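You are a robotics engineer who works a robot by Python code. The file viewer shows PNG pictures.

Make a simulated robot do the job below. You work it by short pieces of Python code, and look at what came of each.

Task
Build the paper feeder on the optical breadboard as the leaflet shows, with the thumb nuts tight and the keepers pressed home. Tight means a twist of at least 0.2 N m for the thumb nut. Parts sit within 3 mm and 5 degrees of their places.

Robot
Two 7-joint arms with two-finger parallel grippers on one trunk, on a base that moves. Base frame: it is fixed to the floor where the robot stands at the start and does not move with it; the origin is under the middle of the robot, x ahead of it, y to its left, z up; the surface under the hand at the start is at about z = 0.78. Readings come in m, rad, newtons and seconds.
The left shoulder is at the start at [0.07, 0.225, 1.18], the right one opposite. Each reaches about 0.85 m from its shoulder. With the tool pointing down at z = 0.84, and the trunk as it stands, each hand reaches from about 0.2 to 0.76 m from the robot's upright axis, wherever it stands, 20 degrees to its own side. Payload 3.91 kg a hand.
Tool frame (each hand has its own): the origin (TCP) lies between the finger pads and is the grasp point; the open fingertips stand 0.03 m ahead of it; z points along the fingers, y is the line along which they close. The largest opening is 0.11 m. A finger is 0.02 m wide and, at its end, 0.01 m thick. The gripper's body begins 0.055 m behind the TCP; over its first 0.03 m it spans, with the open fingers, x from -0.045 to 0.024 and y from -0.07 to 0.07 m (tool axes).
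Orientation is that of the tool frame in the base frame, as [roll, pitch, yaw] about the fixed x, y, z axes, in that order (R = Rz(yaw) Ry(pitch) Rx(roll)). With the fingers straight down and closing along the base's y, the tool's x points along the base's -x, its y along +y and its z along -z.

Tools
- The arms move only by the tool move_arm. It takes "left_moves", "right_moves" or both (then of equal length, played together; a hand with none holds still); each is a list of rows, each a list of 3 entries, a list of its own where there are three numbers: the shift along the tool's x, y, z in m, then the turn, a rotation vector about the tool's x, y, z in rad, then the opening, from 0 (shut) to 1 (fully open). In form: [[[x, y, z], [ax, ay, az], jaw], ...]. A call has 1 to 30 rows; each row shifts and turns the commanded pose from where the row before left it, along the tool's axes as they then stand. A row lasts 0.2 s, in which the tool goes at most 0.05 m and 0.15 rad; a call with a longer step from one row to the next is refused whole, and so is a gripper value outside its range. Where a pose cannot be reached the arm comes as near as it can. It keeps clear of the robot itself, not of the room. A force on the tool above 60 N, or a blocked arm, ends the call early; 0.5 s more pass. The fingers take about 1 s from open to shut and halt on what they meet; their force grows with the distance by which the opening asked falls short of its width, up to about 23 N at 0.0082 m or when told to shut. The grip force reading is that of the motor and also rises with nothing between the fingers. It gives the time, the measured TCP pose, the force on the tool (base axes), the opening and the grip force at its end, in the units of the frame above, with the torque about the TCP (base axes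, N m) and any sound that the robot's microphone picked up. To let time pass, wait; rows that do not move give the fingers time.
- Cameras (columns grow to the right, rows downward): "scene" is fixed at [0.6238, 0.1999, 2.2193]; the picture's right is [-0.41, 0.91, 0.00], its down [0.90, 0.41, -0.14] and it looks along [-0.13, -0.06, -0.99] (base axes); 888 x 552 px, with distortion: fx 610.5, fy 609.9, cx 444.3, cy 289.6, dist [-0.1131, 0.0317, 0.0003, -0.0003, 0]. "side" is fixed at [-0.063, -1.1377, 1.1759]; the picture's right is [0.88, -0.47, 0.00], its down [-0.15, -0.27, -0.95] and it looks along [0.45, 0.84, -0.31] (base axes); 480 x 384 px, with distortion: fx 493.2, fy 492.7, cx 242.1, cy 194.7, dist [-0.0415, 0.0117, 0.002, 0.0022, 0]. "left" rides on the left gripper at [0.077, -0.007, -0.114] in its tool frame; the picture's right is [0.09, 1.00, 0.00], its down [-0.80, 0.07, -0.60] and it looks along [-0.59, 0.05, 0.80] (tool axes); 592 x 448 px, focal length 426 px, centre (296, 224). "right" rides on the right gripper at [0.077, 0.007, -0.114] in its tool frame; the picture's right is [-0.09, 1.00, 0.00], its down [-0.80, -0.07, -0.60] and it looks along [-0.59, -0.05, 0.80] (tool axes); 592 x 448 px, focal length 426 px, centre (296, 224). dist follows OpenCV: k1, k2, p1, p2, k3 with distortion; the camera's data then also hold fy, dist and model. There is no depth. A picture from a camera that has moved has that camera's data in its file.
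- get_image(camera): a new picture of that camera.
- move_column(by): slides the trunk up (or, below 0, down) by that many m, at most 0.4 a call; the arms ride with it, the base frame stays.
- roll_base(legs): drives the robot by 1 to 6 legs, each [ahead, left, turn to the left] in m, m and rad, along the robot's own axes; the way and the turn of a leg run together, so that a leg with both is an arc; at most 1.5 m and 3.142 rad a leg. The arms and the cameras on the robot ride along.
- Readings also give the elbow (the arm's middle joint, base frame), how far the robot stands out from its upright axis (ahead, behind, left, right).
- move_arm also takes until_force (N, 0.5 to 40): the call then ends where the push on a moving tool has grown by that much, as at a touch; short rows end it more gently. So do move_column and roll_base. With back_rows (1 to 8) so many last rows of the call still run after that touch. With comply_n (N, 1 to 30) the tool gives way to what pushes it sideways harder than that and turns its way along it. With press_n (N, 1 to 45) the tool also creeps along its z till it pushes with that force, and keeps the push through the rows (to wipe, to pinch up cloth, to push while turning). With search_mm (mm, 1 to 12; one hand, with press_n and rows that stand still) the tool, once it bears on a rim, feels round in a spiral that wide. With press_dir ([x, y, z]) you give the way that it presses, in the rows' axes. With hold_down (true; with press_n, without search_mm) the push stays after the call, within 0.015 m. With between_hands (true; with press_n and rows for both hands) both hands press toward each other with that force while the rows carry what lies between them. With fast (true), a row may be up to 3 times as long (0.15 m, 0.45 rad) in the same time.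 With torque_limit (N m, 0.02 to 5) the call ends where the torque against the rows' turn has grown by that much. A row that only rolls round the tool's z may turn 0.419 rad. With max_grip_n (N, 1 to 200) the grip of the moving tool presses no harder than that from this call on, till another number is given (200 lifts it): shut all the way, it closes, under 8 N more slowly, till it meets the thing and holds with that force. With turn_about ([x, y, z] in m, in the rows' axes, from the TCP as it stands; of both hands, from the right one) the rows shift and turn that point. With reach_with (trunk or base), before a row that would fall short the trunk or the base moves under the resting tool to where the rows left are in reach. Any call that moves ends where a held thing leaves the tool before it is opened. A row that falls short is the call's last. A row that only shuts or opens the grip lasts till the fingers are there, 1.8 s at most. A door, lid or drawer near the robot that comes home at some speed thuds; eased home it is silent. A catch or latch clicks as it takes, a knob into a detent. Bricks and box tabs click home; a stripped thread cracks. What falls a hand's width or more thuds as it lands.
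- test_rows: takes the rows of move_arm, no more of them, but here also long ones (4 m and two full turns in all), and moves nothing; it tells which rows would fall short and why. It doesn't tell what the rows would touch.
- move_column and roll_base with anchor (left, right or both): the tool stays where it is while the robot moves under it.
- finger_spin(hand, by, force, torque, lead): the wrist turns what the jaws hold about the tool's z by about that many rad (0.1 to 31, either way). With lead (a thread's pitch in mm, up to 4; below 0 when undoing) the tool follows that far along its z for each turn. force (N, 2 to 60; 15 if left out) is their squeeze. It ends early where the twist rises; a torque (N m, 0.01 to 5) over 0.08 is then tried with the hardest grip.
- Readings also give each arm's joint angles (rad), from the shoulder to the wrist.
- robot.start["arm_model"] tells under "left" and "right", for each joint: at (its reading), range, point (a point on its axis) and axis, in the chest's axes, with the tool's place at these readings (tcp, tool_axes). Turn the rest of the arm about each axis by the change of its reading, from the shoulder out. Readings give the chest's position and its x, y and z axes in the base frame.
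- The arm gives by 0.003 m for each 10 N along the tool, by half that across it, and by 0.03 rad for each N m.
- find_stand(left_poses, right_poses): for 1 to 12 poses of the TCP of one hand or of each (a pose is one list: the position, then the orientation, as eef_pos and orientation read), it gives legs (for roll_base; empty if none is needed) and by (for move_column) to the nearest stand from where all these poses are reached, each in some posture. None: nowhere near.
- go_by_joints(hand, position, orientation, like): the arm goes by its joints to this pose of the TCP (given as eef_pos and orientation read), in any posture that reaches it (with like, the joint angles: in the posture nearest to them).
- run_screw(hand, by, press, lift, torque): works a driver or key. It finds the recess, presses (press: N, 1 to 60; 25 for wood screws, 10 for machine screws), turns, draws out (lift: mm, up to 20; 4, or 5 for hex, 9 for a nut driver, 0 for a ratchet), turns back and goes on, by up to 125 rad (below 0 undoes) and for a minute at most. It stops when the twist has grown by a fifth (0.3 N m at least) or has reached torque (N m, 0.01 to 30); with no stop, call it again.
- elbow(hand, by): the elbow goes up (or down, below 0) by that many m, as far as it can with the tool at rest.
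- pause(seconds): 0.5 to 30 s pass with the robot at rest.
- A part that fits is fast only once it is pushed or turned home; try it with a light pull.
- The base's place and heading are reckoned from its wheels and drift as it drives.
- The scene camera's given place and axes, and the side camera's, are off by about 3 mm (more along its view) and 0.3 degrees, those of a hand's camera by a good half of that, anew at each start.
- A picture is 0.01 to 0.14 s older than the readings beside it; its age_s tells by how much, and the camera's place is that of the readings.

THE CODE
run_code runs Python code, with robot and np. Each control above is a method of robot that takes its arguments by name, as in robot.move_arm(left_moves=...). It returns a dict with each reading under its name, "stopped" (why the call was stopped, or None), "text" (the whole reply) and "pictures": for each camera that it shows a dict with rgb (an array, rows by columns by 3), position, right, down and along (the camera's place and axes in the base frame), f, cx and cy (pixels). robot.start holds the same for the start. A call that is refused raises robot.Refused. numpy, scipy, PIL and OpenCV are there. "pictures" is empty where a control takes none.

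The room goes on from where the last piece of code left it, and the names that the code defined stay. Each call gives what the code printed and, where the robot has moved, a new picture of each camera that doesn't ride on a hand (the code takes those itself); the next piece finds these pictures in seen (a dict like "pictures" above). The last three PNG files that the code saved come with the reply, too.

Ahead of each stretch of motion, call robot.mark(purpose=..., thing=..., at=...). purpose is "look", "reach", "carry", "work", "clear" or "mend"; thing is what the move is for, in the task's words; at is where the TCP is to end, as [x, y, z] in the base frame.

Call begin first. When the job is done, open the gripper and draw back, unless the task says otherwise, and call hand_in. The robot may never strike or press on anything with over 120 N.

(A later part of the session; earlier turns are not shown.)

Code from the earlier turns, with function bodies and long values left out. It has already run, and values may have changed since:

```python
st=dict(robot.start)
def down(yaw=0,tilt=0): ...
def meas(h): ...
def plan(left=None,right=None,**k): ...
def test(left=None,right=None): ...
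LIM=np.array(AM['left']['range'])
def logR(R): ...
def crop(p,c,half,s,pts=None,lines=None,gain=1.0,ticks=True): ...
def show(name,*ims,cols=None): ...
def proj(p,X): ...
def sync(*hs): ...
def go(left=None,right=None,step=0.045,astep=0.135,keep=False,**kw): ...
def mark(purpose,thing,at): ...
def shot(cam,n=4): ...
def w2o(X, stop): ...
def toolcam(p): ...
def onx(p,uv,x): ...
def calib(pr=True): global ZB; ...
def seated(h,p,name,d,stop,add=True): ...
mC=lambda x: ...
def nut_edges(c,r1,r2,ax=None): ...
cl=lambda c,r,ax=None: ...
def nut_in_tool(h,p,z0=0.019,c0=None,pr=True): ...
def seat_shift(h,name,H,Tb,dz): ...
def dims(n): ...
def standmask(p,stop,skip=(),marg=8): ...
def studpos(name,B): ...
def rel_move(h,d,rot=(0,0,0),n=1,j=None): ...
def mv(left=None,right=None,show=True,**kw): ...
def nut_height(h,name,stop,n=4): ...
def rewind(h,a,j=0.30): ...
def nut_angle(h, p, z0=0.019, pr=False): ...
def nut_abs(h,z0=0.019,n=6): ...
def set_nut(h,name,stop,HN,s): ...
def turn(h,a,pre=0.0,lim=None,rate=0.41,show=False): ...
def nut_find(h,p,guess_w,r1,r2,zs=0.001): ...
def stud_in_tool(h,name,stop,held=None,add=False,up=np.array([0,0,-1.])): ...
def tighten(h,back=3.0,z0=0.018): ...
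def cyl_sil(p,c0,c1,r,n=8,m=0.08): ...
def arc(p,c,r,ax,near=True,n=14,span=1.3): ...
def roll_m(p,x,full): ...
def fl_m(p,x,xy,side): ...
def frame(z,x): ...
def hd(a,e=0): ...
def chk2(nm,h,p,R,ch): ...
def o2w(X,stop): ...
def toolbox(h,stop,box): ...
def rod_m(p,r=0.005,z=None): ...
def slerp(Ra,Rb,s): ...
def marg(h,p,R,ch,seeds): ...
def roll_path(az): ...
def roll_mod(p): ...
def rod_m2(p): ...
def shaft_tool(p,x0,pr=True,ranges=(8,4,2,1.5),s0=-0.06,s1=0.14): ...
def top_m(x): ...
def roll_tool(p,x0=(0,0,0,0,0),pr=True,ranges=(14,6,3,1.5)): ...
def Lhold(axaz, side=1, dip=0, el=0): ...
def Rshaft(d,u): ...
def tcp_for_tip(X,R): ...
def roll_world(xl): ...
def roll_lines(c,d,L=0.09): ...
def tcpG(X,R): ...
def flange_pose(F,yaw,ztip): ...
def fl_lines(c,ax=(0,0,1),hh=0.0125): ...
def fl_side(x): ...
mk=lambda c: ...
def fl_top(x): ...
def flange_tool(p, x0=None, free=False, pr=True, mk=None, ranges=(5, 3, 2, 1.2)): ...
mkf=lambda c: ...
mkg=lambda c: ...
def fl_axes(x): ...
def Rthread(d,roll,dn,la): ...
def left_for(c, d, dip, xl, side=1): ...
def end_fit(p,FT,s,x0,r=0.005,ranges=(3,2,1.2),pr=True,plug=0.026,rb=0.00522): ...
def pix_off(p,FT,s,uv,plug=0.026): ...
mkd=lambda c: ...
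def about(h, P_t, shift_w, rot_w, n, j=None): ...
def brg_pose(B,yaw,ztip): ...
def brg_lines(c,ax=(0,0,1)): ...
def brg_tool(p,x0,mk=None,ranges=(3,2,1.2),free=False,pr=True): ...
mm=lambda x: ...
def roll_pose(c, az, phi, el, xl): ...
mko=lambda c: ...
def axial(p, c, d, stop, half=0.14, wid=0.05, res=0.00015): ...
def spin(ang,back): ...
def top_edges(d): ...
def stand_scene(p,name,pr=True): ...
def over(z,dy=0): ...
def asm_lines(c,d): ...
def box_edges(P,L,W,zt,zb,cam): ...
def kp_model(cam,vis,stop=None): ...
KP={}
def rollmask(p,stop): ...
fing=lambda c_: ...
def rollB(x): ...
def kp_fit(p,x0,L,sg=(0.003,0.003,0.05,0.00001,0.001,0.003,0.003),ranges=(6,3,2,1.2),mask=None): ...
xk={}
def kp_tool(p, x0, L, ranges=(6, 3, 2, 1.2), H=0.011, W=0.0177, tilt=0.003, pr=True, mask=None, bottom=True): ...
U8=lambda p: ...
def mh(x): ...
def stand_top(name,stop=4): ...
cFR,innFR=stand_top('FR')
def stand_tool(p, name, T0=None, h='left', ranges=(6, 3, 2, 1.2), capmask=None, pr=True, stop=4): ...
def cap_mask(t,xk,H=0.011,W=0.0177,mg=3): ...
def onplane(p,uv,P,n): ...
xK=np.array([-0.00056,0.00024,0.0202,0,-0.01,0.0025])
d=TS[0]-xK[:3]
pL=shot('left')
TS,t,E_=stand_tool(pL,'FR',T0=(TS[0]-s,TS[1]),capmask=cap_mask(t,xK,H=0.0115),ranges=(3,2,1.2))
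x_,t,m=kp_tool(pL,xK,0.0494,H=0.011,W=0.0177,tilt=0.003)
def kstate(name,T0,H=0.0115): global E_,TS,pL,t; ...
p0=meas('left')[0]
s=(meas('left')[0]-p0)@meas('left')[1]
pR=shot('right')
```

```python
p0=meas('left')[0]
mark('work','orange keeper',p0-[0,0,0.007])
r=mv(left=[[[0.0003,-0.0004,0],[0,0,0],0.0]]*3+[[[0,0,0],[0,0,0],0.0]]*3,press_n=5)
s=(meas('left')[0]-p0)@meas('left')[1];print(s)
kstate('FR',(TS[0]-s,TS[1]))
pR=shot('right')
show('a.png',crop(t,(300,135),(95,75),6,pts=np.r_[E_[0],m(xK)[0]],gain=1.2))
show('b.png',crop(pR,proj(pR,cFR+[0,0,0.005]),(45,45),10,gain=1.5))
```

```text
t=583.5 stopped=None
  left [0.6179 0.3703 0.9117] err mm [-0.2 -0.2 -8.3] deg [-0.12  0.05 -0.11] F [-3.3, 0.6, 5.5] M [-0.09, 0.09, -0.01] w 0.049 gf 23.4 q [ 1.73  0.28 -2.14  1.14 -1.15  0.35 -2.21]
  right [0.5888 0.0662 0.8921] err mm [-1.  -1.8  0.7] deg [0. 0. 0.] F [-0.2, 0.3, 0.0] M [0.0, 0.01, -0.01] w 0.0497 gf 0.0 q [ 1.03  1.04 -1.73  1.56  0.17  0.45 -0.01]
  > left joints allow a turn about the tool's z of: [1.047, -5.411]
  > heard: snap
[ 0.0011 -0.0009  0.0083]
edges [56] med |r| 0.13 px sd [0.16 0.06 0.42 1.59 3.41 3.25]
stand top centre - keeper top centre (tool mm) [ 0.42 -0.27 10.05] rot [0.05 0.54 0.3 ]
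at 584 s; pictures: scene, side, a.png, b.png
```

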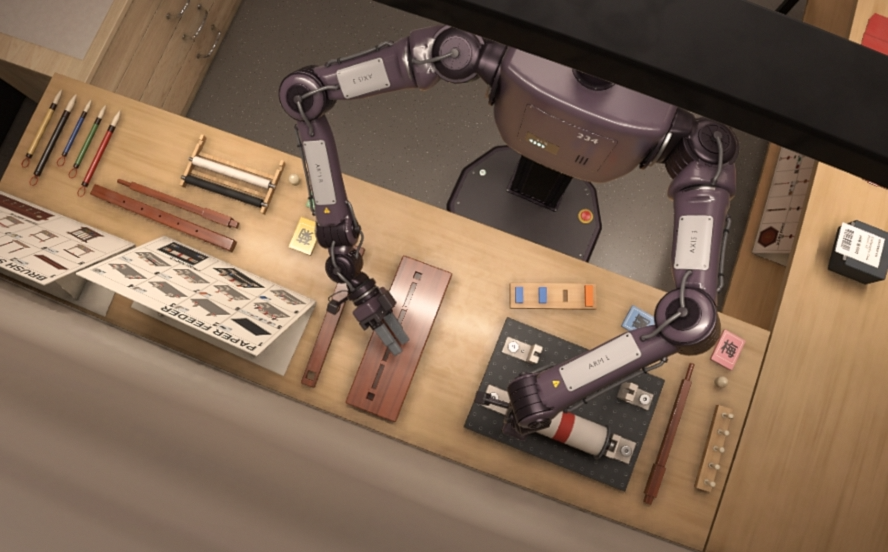

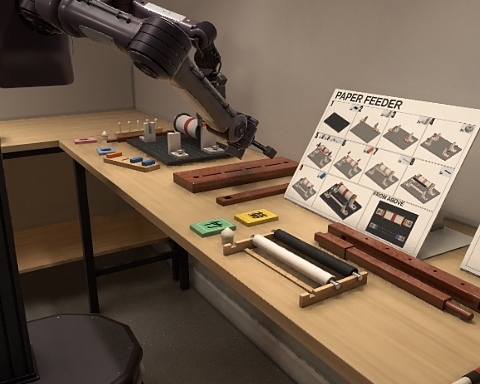

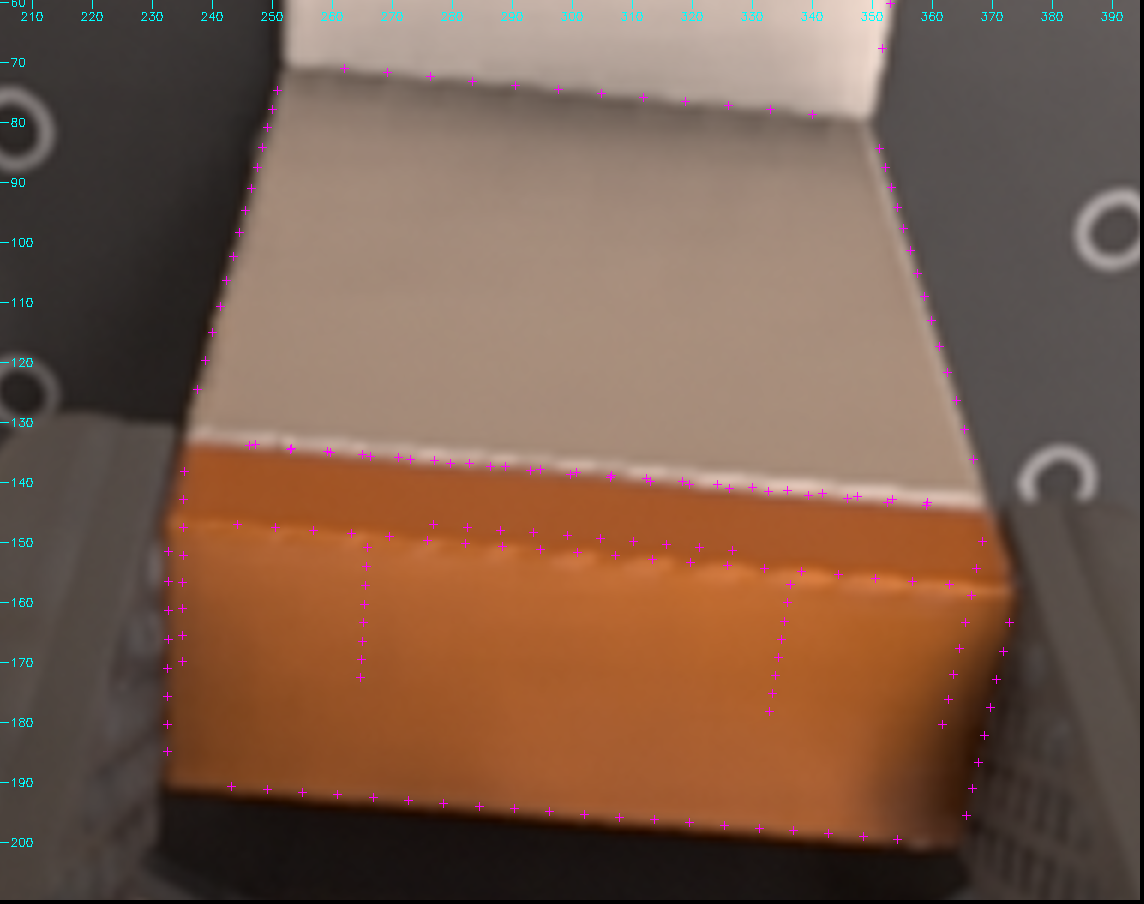

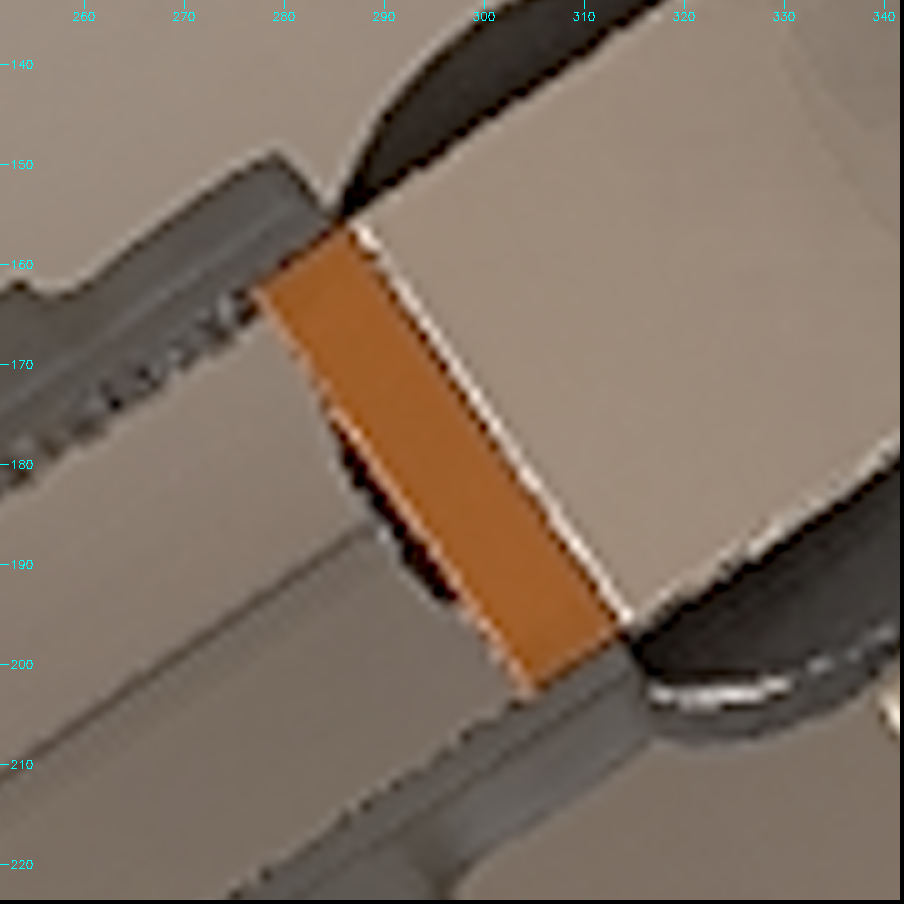

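```python
p0=meas('left')[0]
r=mv(left=[[[0,0,0],[0,0,0],0.0]]*4,press_n=13)
print('sank',(meas('left')[0]-p0)*1e3)
p1=meas('left')[0]
r=mv(left=[[[0,0,-0.002],[0,0,0],0.0]]*3+[[[0,0,0],[0,0,0],0.0]]*2,until_force=16)
print('rose',(meas('left')[0]-p1)*1e3)
kstate('FR',TS)
pR=shot('right')
show('b.png',crop(pR,proj(pR,cFR+[0,0,0.005]),(45,45),10,gain=1.5))
```

```text
t=584.6 stopped=None
  left [0.6179 0.3703 0.9117] err mm [0. 0. 0.] deg [0. 0. 0.] F [-5.4, 2.5, 12.3] M [-0.08, 0.16, -0.02] w 0.049 gf 23.1 q [ 1.73  0.27 -2.14  1.13 -1.15  0.36 -2.22]
  right [0.5886 0.0661 0.8919] err mm [-0.2 -0.1 -0.2] deg [0. 0. 0.] F [0.2, 0.6, -0.6] M [-0.02, -0.01, 0.0] w 0.0497 gf 0.1 q [ 1.03  1.04 -1.73  1.56  0.17  0.45 -0.01]
  > left joints allow a turn about the tool's z of: [1.047, -5.411]
sank [0. 0. 0.]
t=585.9 stopped=None
  left [0.6179 0.3703 0.9117] err mm [ 0.  0. -6.] deg [-0.06  0.05 -0.06] F [-3.2, 0.8, -0.3] M [-0.14, 0.12, 0.2] w 0.049 gf 22.9 q [ 1.74  0.28 -2.14  1.15 -1.15  0.35 -2.21]
  right [0.5894 0.067  0.892 ] err mm [0.8 0.9 0.1] deg [ 0.11  0.06 -0.2 ] F [0.8, -0.8, -0.8] M [-0.01, -0.03, 0.01] w 0.0497 gf 0.1 q [ 1.03  1.05 -1.73  1.56  0.17  0.44 -0.01]
  > left joints allow a turn about the tool's z of: [1.047, -5.411]
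rose [0. 0. 0.]
edges [56] med |r| 0.14 px sd [0.13 0.06 0.35 1.53 2.62 2.8 ]
stand top centre - keeper top centre (tool mm) [ 0.39 -0.27  9.94] rot [0.04 0.59 0.16]
at 586 s; pictures: scene, side, b.png
```

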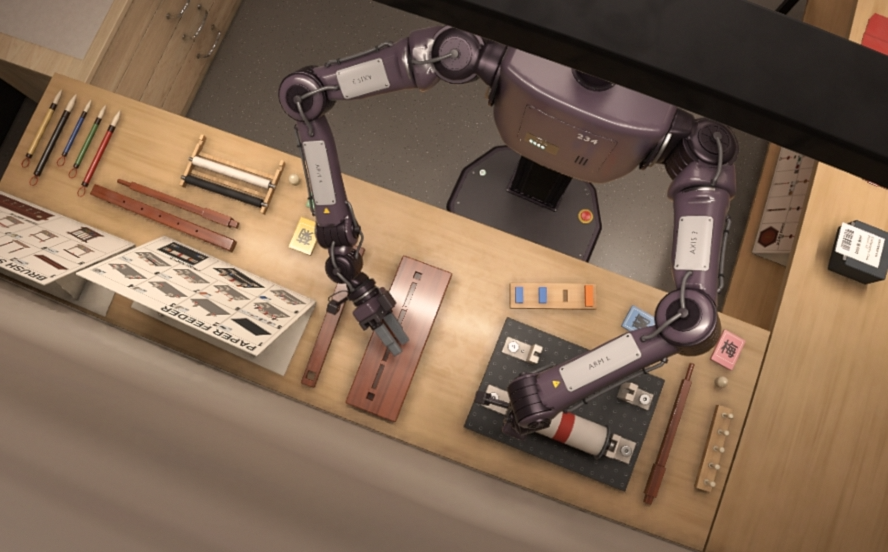

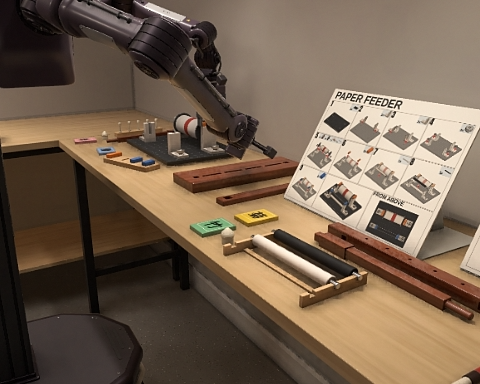

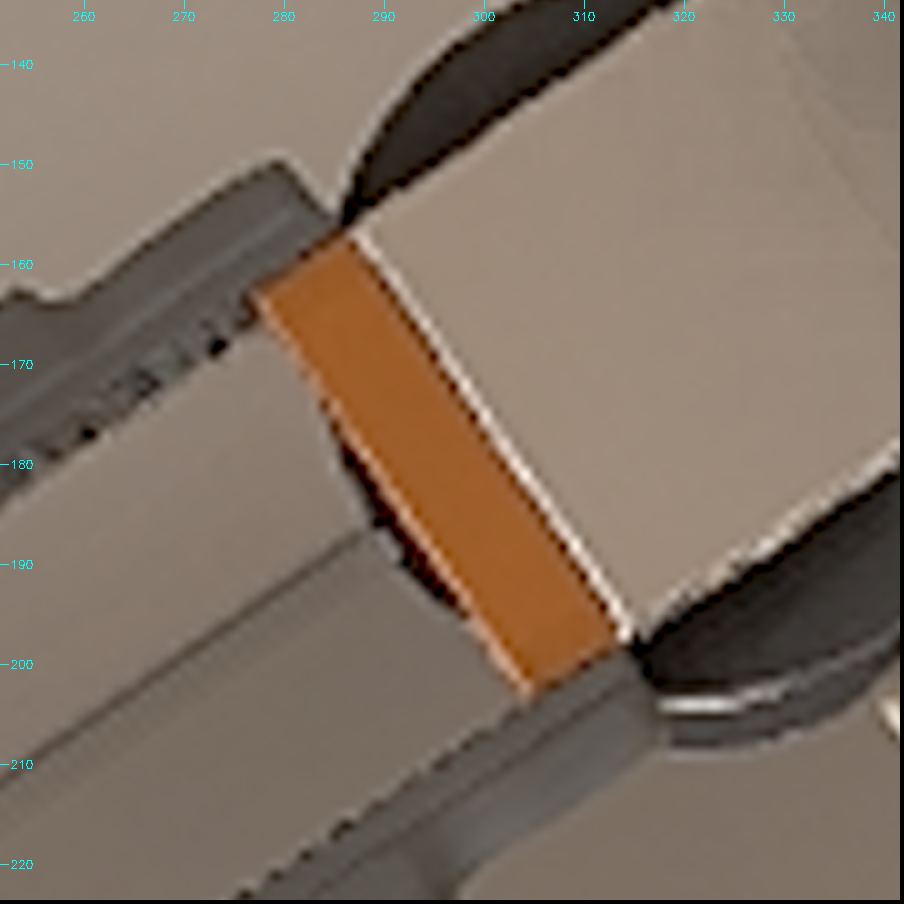

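```python
p1=meas('left')[0]
r=mv(left=[[[0,0,-0.0022],[0,0,0],0.0]]+[[[0,0,0],[0,0,0],0.0]]*2,until_force=4)
print('rose',(meas('left')[0]-p1)*1e3)
kstate('FR',TS)
print(xk if 'xk' in globals() else None, KP)
```

```text
t=586.9 stopped=stopped in row 3 (left hand): the force on the tool changed by as much as was asked; the commanded pose now lies on the row's line, as far along as the tool got
  left [0.6179 0.3703 0.9117] err mm [ 0.   0.  -2.2] deg [0.11 0.07 0.06] F [-0.9, 0.9, -0.5] M [-0.04, 0.01, 0.03] w 0.049 gf 23.2 q [ 1.74  0.28 -2.14  1.15 -1.15  0.35 -2.21]
  right [0.5895 0.0671 0.892 ] err mm [0.1 0.1 0. ] deg [-0.04  0.03  0.2 ] F [0.3, 0.1, 0.1] M [-0.01, 0.02, -0.01] w 0.0497 gf 0.1 q [ 1.03  1.05 -1.73  1.56  0.17  0.44 -0.01]
  > left joints allow a turn about the tool's z of: [1.047, -5.411]
  > stopped in row 3 (left hand): the force on the tool changed by as much as was asked; the commanded pose now lies on the row's line, as far along as the tool got
rose [0. 0. 0.]
edges [56] med |r| 0.12 px sd [0.13 0.06 0.32 1.51 2.54 2.69]
stand top centre - keeper top centre (tool mm) [ 0.37 -0.27  9.86] rot [0.12 0.66 0.21]
{'o2': array([0.3328, 0.3834, 0.4126, 0.0494, 0.0176, 0.8073, 0.7963]), 'o1': array([0.3116, 0.4327, 0.4133, 0.0494, 0.0176, 0.809 , 0.7982])} {'o1': array([0.305 , 0.4316, 0.3962, 0.0496, 0.0167, 0.803 , 0.793 ]), 'o2': array([0.3266, 0.3813, 0.3969, 0.0478, 0.0166, 0.803 , 0.793 ]), 'b1': array([0.3511, 0.33  , 0.4117, 0.0402, 0.0208, 0.803 , 0.793 ]), 'b2': array([0.3738, 0.2794, 0.4122, 0.0402, 0.0192, 0.803 , 0.793 ])}
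at 587 s; pictures: scene, side
```

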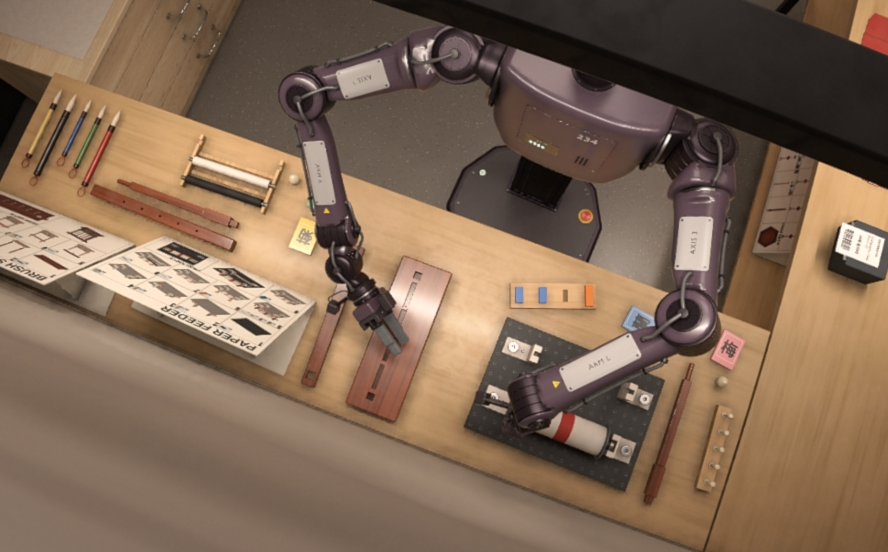

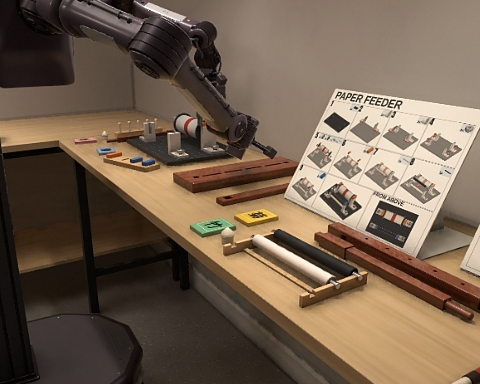

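```python
cW=w2o([0.3839,-0.4824,0.800],4); cBk=w2o([0.4342,-0.4775,0.800],4); print(cW,cBk)
cN=w2o([0.4847,0.4762,0.831],4)
ch=np.array(st['chest position'])
def lean_frame(az,th,upper=True):
    z=hd(az,-(90-th)); x=hd(az,th)*(1 if upper else -1); return frame(z,x)
for nm,c in(('white',cW),('black',cBk)):
    for th in (0,20,35):
        for up in (True,False):
            R=lean_frame(-84.8,th,up); chk2('%s lean %d cam %s'%(nm,th,'far' if up else 'near'),'right',c-R[:,2]*0.016,R,ch)
for th in (0,20,35):
    R=lean_frame(92.4,th,True); chk2('place lean %d'%th,'right',cN-R[:,2]*0.016,R,ch)
for by in (0.40,0.45):
    for up in (True,False):
        R=lean_frame(-87.6,0,up); chk2('place base y %.2f cam %s'%(by,'-y' if up else '+y'),'right',cN-R[:,2]*0.016,R,ch+[0,by-0.2246,0])
```

```text
[ 0.3865 -0.4792  0.7999] [ 0.4368 -0.4743  0.7999]
white lean 0 cam far [ 0.386 -0.479  0.816]
   q [ 0.37  0.69  0.97  0.78 -0.92 -1.53 -1.86] margin 0.48 elbow [ 0.19 -0.21  1.04]
   q [ 1.14  1.24 -1.71  0.66 -1.11  0.33 -0.59] margin 0.35 elbow [ 0.2  -0.28  1.19]
   q [1.37 0.76 2.21 0.64 1.14 0.3  1.53] margin 0.33 elbow [ 0.3  -0.22  1.19]
   q [ 0.71  0.6   0.86  0.6   1.18 -1.34  2.46] margin 0.28 elbow [ 0.26 -0.19  1.07]
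white lean 0 cam near [ 0.386 -0.479  0.816]
   q [ 0.36  0.65  0.99  0.83 -0.8  -1.56  1.17] margin 0.45 elbow [ 0.19 -0.2   1.03]
   q [ 0.49  0.56  0.79  0.83  0.8  -1.56 -0.25] margin 0.45 elbow [ 0.23 -0.18  1.03]
   q [ 0.38  0.53  0.89  0.97  0.19 -1.61  0.29] margin 0.39 elbow [ 0.2  -0.17  1.01]
   q [ 1.35  0.76  2.19  0.63  1.16  0.27 -1.58] margin 0.31 elbow [ 0.3  -0.22  1.18]
white lean 20 cam far [ 0.386 -0.474  0.815]
   q [ 0.02  0.61  0.76  1.21 -0.81 -1.3  -1.65] margin 0.66 elbow [ 0.12 -0.19  1.  ]
   q [ 1.21  0.28  1.8   1.17  0.95 -0.24  1.69] margin 0.51 elbow [ 0.36 -0.11  1.14]
   q [ 0.38  1.42 -0.8   1.16 -0.99 -0.29 -0.43] margin 0.48 elbow [ 0.13 -0.3   1.19]
   q [ 0.77  0.25  1.24  1.1   1.15 -0.77  2.17] margin 0.32 elbow [ 0.3  -0.1   1.04]
white lean 20 cam near [ 0.386 -0.474  0.815]
   q [ 0.04  0.56  0.79  1.24 -0.67 -1.34  1.33] margin 0.67 elbow [ 0.12 -0.18  0.99]
   q [ 0.21  0.37  0.76  1.26  0.53 -1.37  0.14] margin 0.64 elbow [ 0.17 -0.13  0.97]
   q [ 1.14  0.26  1.72  1.15  1.   -0.31 -1.38] margin 0.46 elbow [ 0.36 -0.1   1.12]
   q [-0.08  1.    0.32  1.1  -1.15 -0.85  2.21] margin 0.32 elbow [ 0.11 -0.26  1.08]
white lean 35 cam far [ 0.386 -0.47   0.813]
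   q [-0.25  0.7   0.5   1.4  -0.48 -1.17 -1.53] margin 0.84 elbow [ 0.06 -0.21  1.02]
   q [ 0.77  1.46 -1.39  1.34 -0.82 -0.54 -0.24] margin 0.64 elbow [ 0.14 -0.3   1.2 ]
   q [ 0.24  1.44 -0.77  1.34 -0.85 -0.6  -0.32] margin 0.62 elbow [ 0.13 -0.3   1.19]
   q [ 1.18  0.07  1.87  1.38  0.6  -0.26  1.78] margin 0.48 elbow [ 0.37 -0.05  1.12]
white lean 35 cam near [ 0.386 -0.47   0.813]
   q [-0.27  0.79  0.46  1.38 -0.61 -1.13  1.81] margin 0.85 elbow [ 0.06 -0.22  1.04]
   q [-0.08  0.42  0.59  1.42  0.27 -1.21  0.68] margin 0.80 elbow [ 0.09 -0.14  0.97]
   q [ 0.1   0.29  0.68  1.37  0.65 -1.11  0.15] margin 0.69 elbow [ 0.14 -0.1   0.96]
   q [ 0.39  0.13  0.94  1.33  0.86 -0.87 -0.41] margin 0.53 elbow [ 0.22 -0.06  0.97]
black lean 0 cam far [ 0.437 -0.474  0.816]
   q [ 0.53  0.78  0.7   0.55 -0.86 -1.39 -1.8 ] margin 0.52 elbow [ 0.22 -0.23  1.07]
   q [ 1.28  1.01 -2.15  0.42 -0.99  0.64 -0.43] margin 0.39 elbow [ 0.26 -0.25  1.18]
   q [ 0.87  0.64  0.8   0.39  1.02 -1.23  2.68] margin 0.32 elbow [ 0.28 -0.2   1.1 ]
black lean 0 cam near [ 0.437 -0.474  0.816]
   q [ 0.51  0.74  0.76  0.62 -0.76 -1.45  1.24] margin 0.56 elbow [ 0.22 -0.22  1.06]
   q [ 0.66  0.59  0.71  0.63  0.73 -1.46 -0.13] margin 0.55 elbow [ 0.26 -0.18  1.06]
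black lean 20 cam far [ 0.436 -0.469  0.815]
   q [ 1.03  1.29 -1.49  0.98 -0.99 -0.21 -0.38] margin 0.47 elbow [ 0.19 -0.29  1.19]
   q [ 1.05  0.27  1.52  0.95  1.06 -0.38  2.03] margin 0.40 elbow [ 0.35 -0.11  1.1 ]
   q [ 0.53  1.23 -0.71  0.95 -1.08 -0.45 -0.6 ] margin 0.38 elbow [ 0.17 -0.28  1.15]
   q [ 0.25  1.04 -0.03  0.93 -1.12 -0.8  -0.9 ] margin 0.35 elbow [ 0.16 -0.26  1.1 ]
black lean 20 cam near [ 0.436 -0.469  0.815]
   q [ 0.38  0.4   0.66  1.08  0.7  -1.29  0.02] margin 0.71 elbow [ 0.21 -0.13  0.99]
   q [ 1.2   0.29  1.74  0.99  0.97 -0.18 -1.29] margin 0.49 elbow [ 0.36 -0.11  1.13]
   q [ 0.18  0.82  0.39  0.99 -0.99 -1.12  1.87] margin 0.48 elbow [ 0.15 -0.23  1.05]
black lean 35 cam far [ 0.436 -0.465  0.813]
   q [-0.06  0.82  0.28  1.25 -0.58 -1.15 -1.34] margin 0.86 elbow [ 0.11 -0.23  1.04]
   q [ 0.39  1.27 -0.72  1.17 -0.91 -0.71 -0.47] margin 0.55 elbow [ 0.15 -0.29  1.15]
   q [ 1.13  0.07  1.75  1.23  0.67 -0.18  1.94] margin 0.47 elbow [ 0.37 -0.04  1.11]
black lean 35 cam near [ 0.436 -0.465  0.813]
   q [ 0.07  0.48  0.45  1.28  0.35 -1.21  0.68] margin 0.80 elbow [ 0.13 -0.15  0.98]
   q [-0.04  0.65  0.39  1.29 -0.2  -1.22  1.32] margin 0.78 elbow [ 0.11 -0.19  1.01]
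   q [ 0.18  1.19 -0.38  1.17 -0.9  -0.81  2.52] margin 0.48 elbow [ 0.14 -0.28  1.13]
   q [ 1.07  0.05  1.66  1.22  0.72 -0.23 -1.12] margin 0.46 elbow [ 0.36 -0.04  1.09]
place lean 0 [0.488 0.479 0.847]
place lean 20 [0.488 0.474 0.846]
place lean 35 [0.489 0.47  0.844]
   q [ 1.22 -0.2  -1.72  0.94 -0.77  0.07 -2.1 ] margin 0.20 elbow [0.37 0.07 1.14]
place base y 0.40 cam -y [0.488 0.479 0.847]
   q [ 1.53 -0.15 -1.99  1.18 -1.17  0.12  1.31] margin 0.25 elbow [0.39 0.23 1.22]
   q [ 0.38 -0.24 -0.74  1.35  0.41 -1.81 -1.24] margin 0.17 elbow [0.22 0.25 0.98]
place base y 0.40 cam +y [0.488 0.479 0.847]
   q [ 1.54 -0.15 -2.02  1.18 -1.15  0.14 -1.81] margin 0.25 elbow [0.39 0.23 1.22]
   q [ 0.39 -0.24 -0.76  1.34  0.45 -1.81  1.87] margin 0.17 elbow [0.22 0.25 0.98]
place base y 0.45 cam -y [0.488 0.479 0.847]
   q [ 1.56  0.01 -2.02  1.35 -1.13  0.09  1.32] margin 0.33 elbow [0.4  0.23 1.23]
   q [ 0.29 -0.15 -0.63  1.5   0.2  -1.84 -1.17] margin 0.17 elbow [0.2  0.28 0.96]
place base y 0.45 cam +y [0.488 0.479 0.847]
   q [ 1.58  0.   -2.04  1.36 -1.12  0.1  -1.81] margin 0.35 elbow [0.4  0.24 1.23]
   q [ 0.34 -0.12 -0.73  1.48  0.52 -1.85  1.76] margin 0.16 elbow [0.21 0.27 0.97]
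at 587 s; pictures: none, as the robot has not moved
```

```python
sync()
def lf(az,th): return lean_frame(az,th,True)
def atc(c,R,zt=0.019): return np.array(c,float)-R[:,2]*zt
for th in (30,35,38):
    R0=lf(-84.8,th);R1=lf(92.4,th)
    way=[((0.56,0.0,0.97),lf(30,50),0.35),((0.50,-0.25,0.98),lf(-35,th),0.35),(atc(cW+[0,0,0.1],R0),R0,0.35),(atc(cW,R0),R0,0.35),(atc(cW+[0,0,0.13],R0),R0,0.35),
         ((0.50,-0.2,0.96),lf(-35,th),0.35),((0.54,0.1,0.96),lf(25,th),0.35),(atc(cN+[0,-0.08,0.11],R1),lf(80,th),0.35),(atc(cN+[0,0,0.07],R1),R1,0.35),(atc(cN,R1),R1,0.35)]
    print(th); r=test(right=way)
```

```text
30
every row is in reach
35
every row is in reach
38
every row is in reach
at 587 s; pictures: scene, side
```

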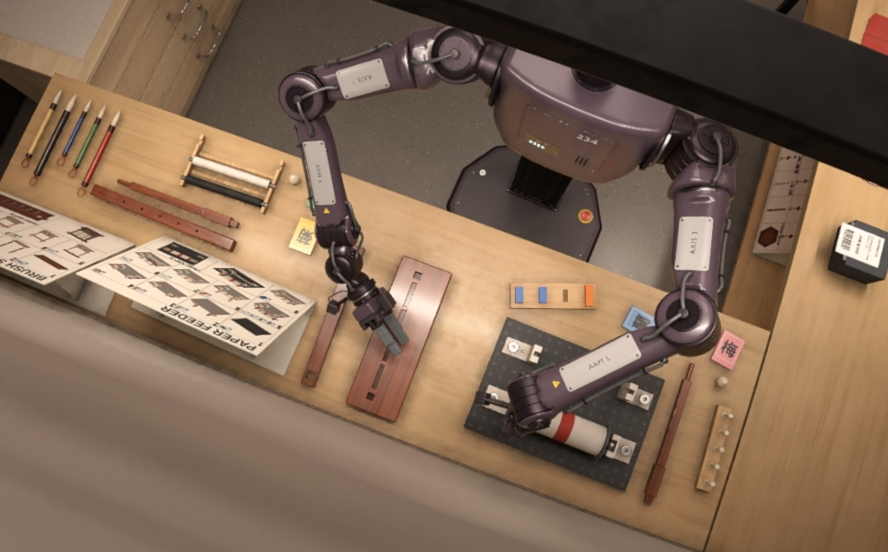

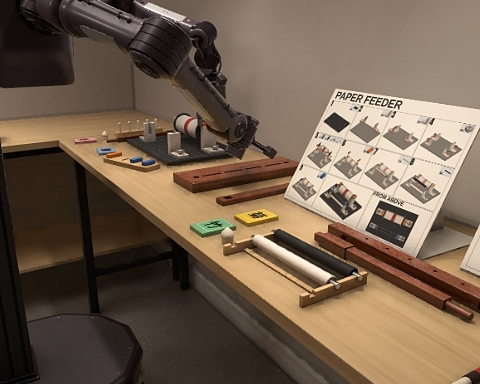

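```python
for th,dy in ((35,0.02),(35,0.04),(35,0.06),(30,0.02),(25,0.0)):
    R0=lf(-84.8,th);R1=lf(92.4,th)
    way=[((0.56,0.0,0.97),lf(30,50),0.35),((0.50,-0.25,0.98),lf(-35,th),0.35),(atc(cW,R0),R0,0.35),(atc(cW+[0,0,0.13],R0),R0,0.35),
         ((0.50,-0.2,0.96),lf(-35,th),0.35),((0.54,0.1,0.96),lf(25,th),0.35),(atc(cN+[0,-0.08,0.11],R1),lf(80,th),0.35),(atc(cN+[0,dy,0.07],R1),R1,0.35),(atc(cN+[0,dy,0],R1),R1,0.35)]
    print(th,dy); r=test(right=way)
print(LIM)
```

```text
35 0.02
every row is in reach
35 0.04
every row is in reach
35 0.06
right hand would fall short: row 19 (row 19: the arm would meet the robot's body; short by 0.06 m and 0.0 rad; no clear posture reaches the last pose from here; it does with the base 0.071 m ahead and 0.071 to the left; it does with the tool turned by [0.262, 0.017, 0.0] rad about the base axes; with reach_with the robot looks for a place from which the rows are in reach)
30 0.02
every row is in reach
25 0.0
right hand would fall short: row 18 (row 18: the arm would meet the other arm; short by 0.019 m and 0.052 rad; another posture of the arm reaches the last pose; with reach_with the robot looks for a place from which the rows are in reach)
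[[-1.1519  2.9671]
 [-0.4014  2.5656]
 [-2.5656  2.5656]
 [ 0.0349  2.5133]
 [-1.4661  1.4661]
 [-2.0071  2.0071]
 [-3.002   3.002 ]]
at 587 s; pictures: scene, side
```

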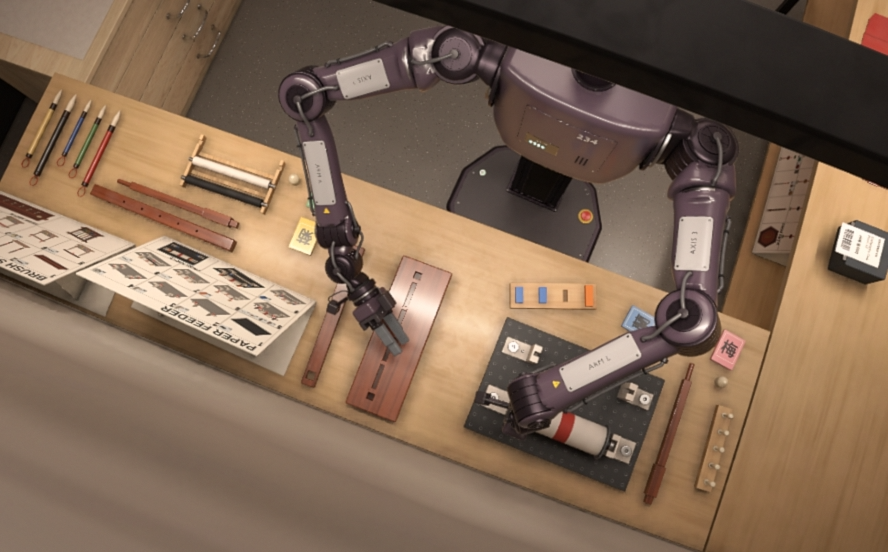

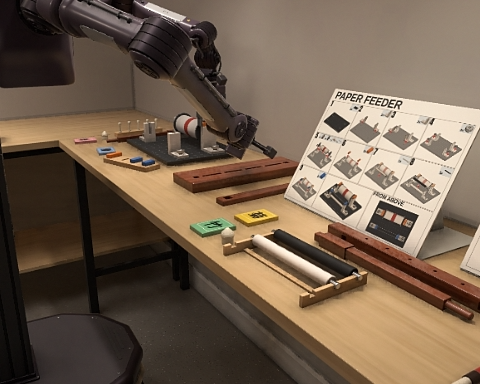

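```python
p,R=meas('left')
mark('clear','orange keeper',p+[0,0,0.035])
r=mv(left=[[[0,0,0],[0,0,0],0.6],[[0,0,-0.012],[0,0,0],0.6],[[0,0,-0.023],[0,0,0],0.6]])
pL=shot('left');pR=shot('right')
show('a.png',crop(pL,(300,110),(120,100),4,gain=1.2),crop(pR,proj(pR,cFR+[0,0,0.005]),(45,45),8,gain=1.5))
sync()
o1=np.array([0.3104,0.4323,0.8064]);RO=down(-246.4)
wl=[((0.52,0.385,0.955),down(-262),0.6),((0.37,0.422,0.925),down(-250),0.6),(o1+[0.005,0,0.065],RO,0.6),(o1+[0,0,0.031],RO,0.6,0.02)]
R0=lf(-84.8,35)
wr=[((0.55,0.03,0.99),lf(30,50),0.4),((0.49,-0.22,1.0),lf(-35,38),0.35),(atc(cW,R0)+[0,0.0,0.15],R0,0.33)]
r=test(left=wl,right=wr)
PS=plan(wl,wr)
for (p,R,j) in PS['right'][::2]: print(np.round(p,3),'cam',np.round(p+R@[0.09,0,-0.114],3),'tip',np.round(p+R@[0,0,0.03],3))
print(len(PS['left']))
```

```text
t=588.5 stopped=None
  left [0.6175 0.3702 0.9478] err mm [-0.4  0.   1.1] deg [0. 0. 0.] F [-0.1, -0.7, -1.0] M [0.03, -0.03, 0.0] w 0.0661 gf 0.1 q [ 1.8   0.3  -2.12  1.19 -1.2   0.38 -2.21]
  right [0.5895 0.067  0.8917] err mm [ 0.  -0.1 -0.3] deg [0. 0. 0.] F [-0.7, 0.3, 0.4] M [0.01, 0.01, 0.0] w 0.0497 gf 0.0 q [ 1.03  1.05 -1.73  1.56  0.17  0.44 -0.01]
  > left joints allow a turn about the tool's z of: [1.047, -5.411]
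every row is in reach
[0.587 0.064 0.899] cam [ 0.602 -0.08   0.91 ] tip [0.601 0.089 0.889]
[0.581 0.059 0.913] cam [ 0.604 -0.078  0.955] tip [0.595 0.082 0.9  ]
[0.575 0.054 0.927] cam [ 0.601 -0.07   0.999] tip [0.589 0.076 0.912]
[0.57  0.048 0.941] cam [ 0.592 -0.056  1.039] tip [0.584 0.068 0.924]
[0.564 0.043 0.955] cam [ 0.578 -0.038  1.075] tip [0.58  0.061 0.936]
[0.558 0.038 0.969] cam [ 0.56  -0.017  1.103] tip [0.576 0.053 0.949]
[0.553 0.033 0.983] cam [0.537 0.005 1.125] tip [0.572 0.045 0.963]
[0.543 0.002 0.991] cam [ 0.52  -0.01   1.134] tip [0.564 0.011 0.971]
[ 0.53  -0.053  0.993] cam [ 0.511 -0.06   1.137] tip [ 0.551 -0.05   0.973]
[ 0.517 -0.109  0.996] cam [ 0.504 -0.112  1.14 ] tip [ 0.537 -0.11   0.974]
[ 0.503 -0.164  0.998] cam [ 0.497 -0.165  1.143] tip [ 0.522 -0.171  0.975]
[ 0.49 -0.22  1.  ] cam [ 0.491 -0.22   1.145] tip [ 0.505 -0.231  0.976]
[ 0.46  -0.291  0.99 ] cam [ 0.461 -0.294  1.135] tip [ 0.472 -0.305  0.966]
[ 0.43  -0.362  0.98 ] cam [ 0.432 -0.367  1.125] tip [ 0.438 -0.378  0.956]
[ 0.4   -0.433  0.97 ] cam [ 0.402 -0.44   1.115] tip [ 0.404 -0.45   0.946]
30
at 588 s; pictures: scene, side, a.png
```

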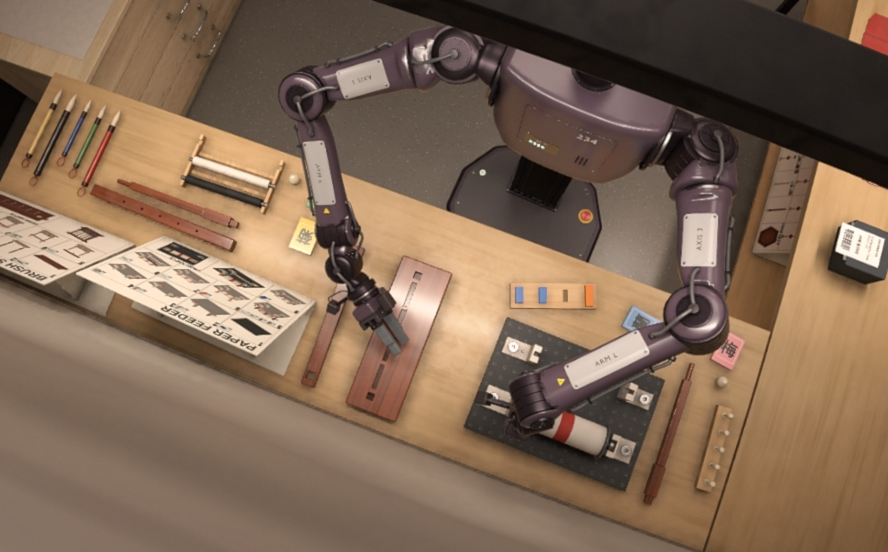

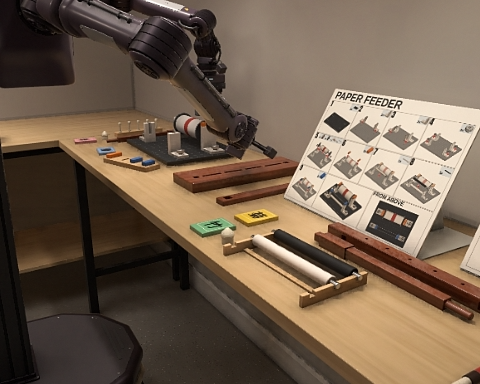

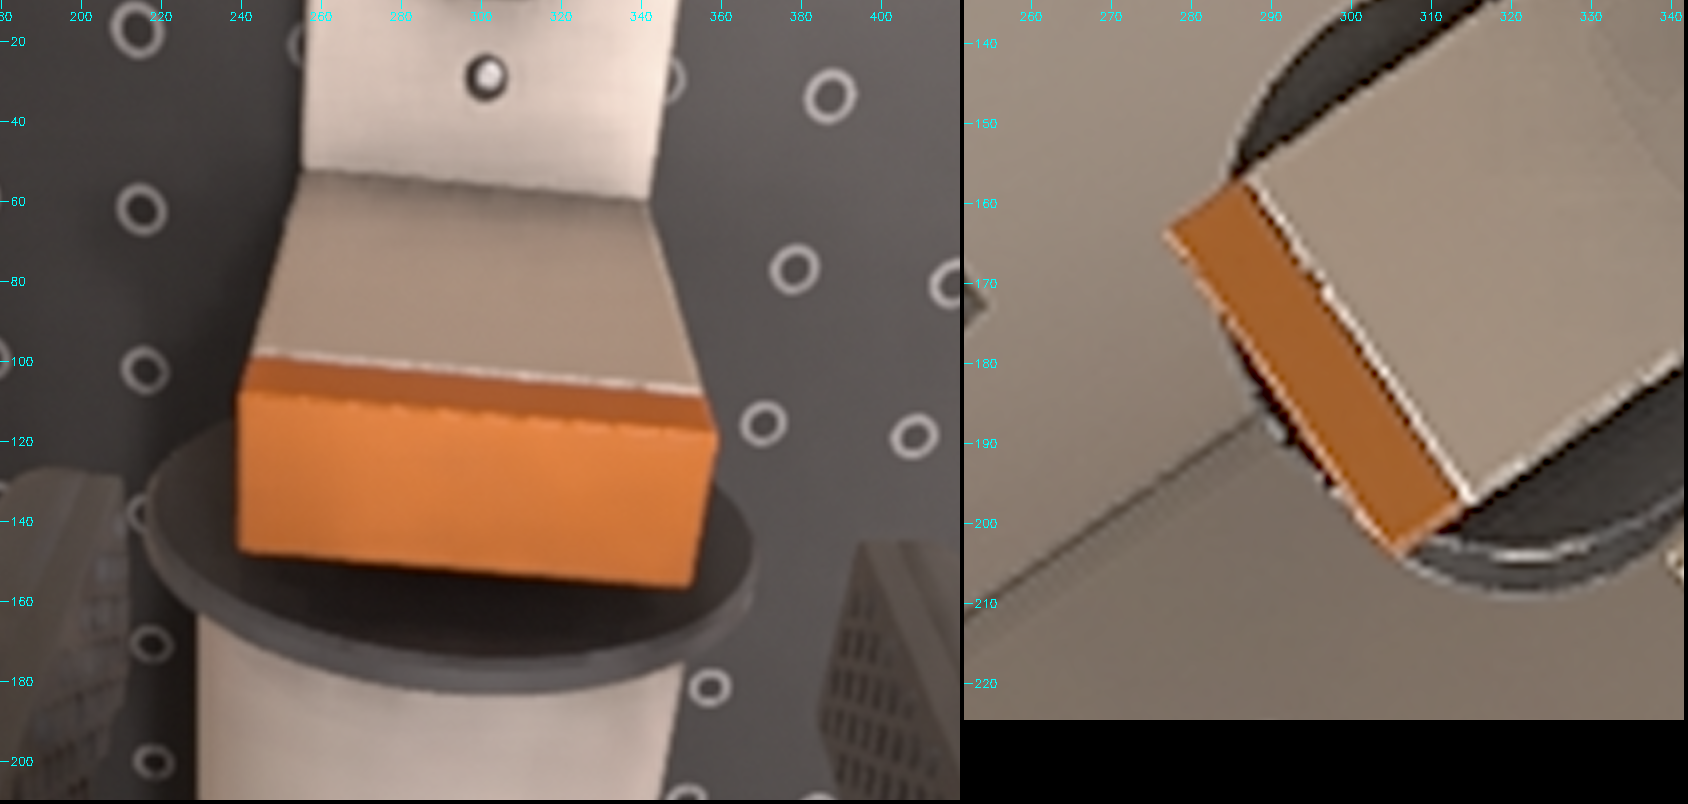

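```python
mark('reach','orange keeper',o1+[0,0,0.0205])
r=go(left=wl,right=wr)
pL=shot('left');pR=shot('right');pS=shot('scene')
p,R=meas('left'); x0=np.r_[(o1-p)@R,0,0,0]
xt,t,m=kp_tool(pL,x0,0.0494); print(np.round(xt[:3]*1e3,2),np.degrees(xt[3:]))
show('a.png',crop(t,(300,150),(130,80),4,pts=m(xt)[0],gain=1.3))
show('b.png',crop(pR,(296,150),(296,150),2.5,gain=1.2))
```

```text
t=595.6 stopped=None
  left [0.3113 0.4333 0.8379] err mm [0.9 1.  0.5] deg [-0.06  0.14 -0.12] F [0.5, -1.0, 1.0] M [-0.01, 0.0, -0.02] w 0.0661 gf 0.0 q [ 1.54  1.   -2.13  2.29 -1.12 -0.39 -1.54]
  right [ 0.3861 -0.4681  0.9663] err mm [0.6 0.2 0.8] deg [ 0.04  0.08 -0.11] F [-0.5, 0.5, 0.4] M [-0.03, 0.0, 0.0] w 0.036 gf 0.0 q [ 1.65  1.7  -1.77  1.56 -1.3  -0.6  -0.26]
  > left joints allow a turn about the tool's z of: [1.571, -4.538]
  > right joints allow a turn about the tool's z of: [3.316, -2.618]
edges [73] med |r| 0.18 px sd [0.1  0.04 0.2  3.02 5.18 2.5 ]
[-0.16  0.89 30.42] [ 0.0196 -0.8067 -0.549 ]
at 596 s; pictures: scene, side, a.png, b.png
```

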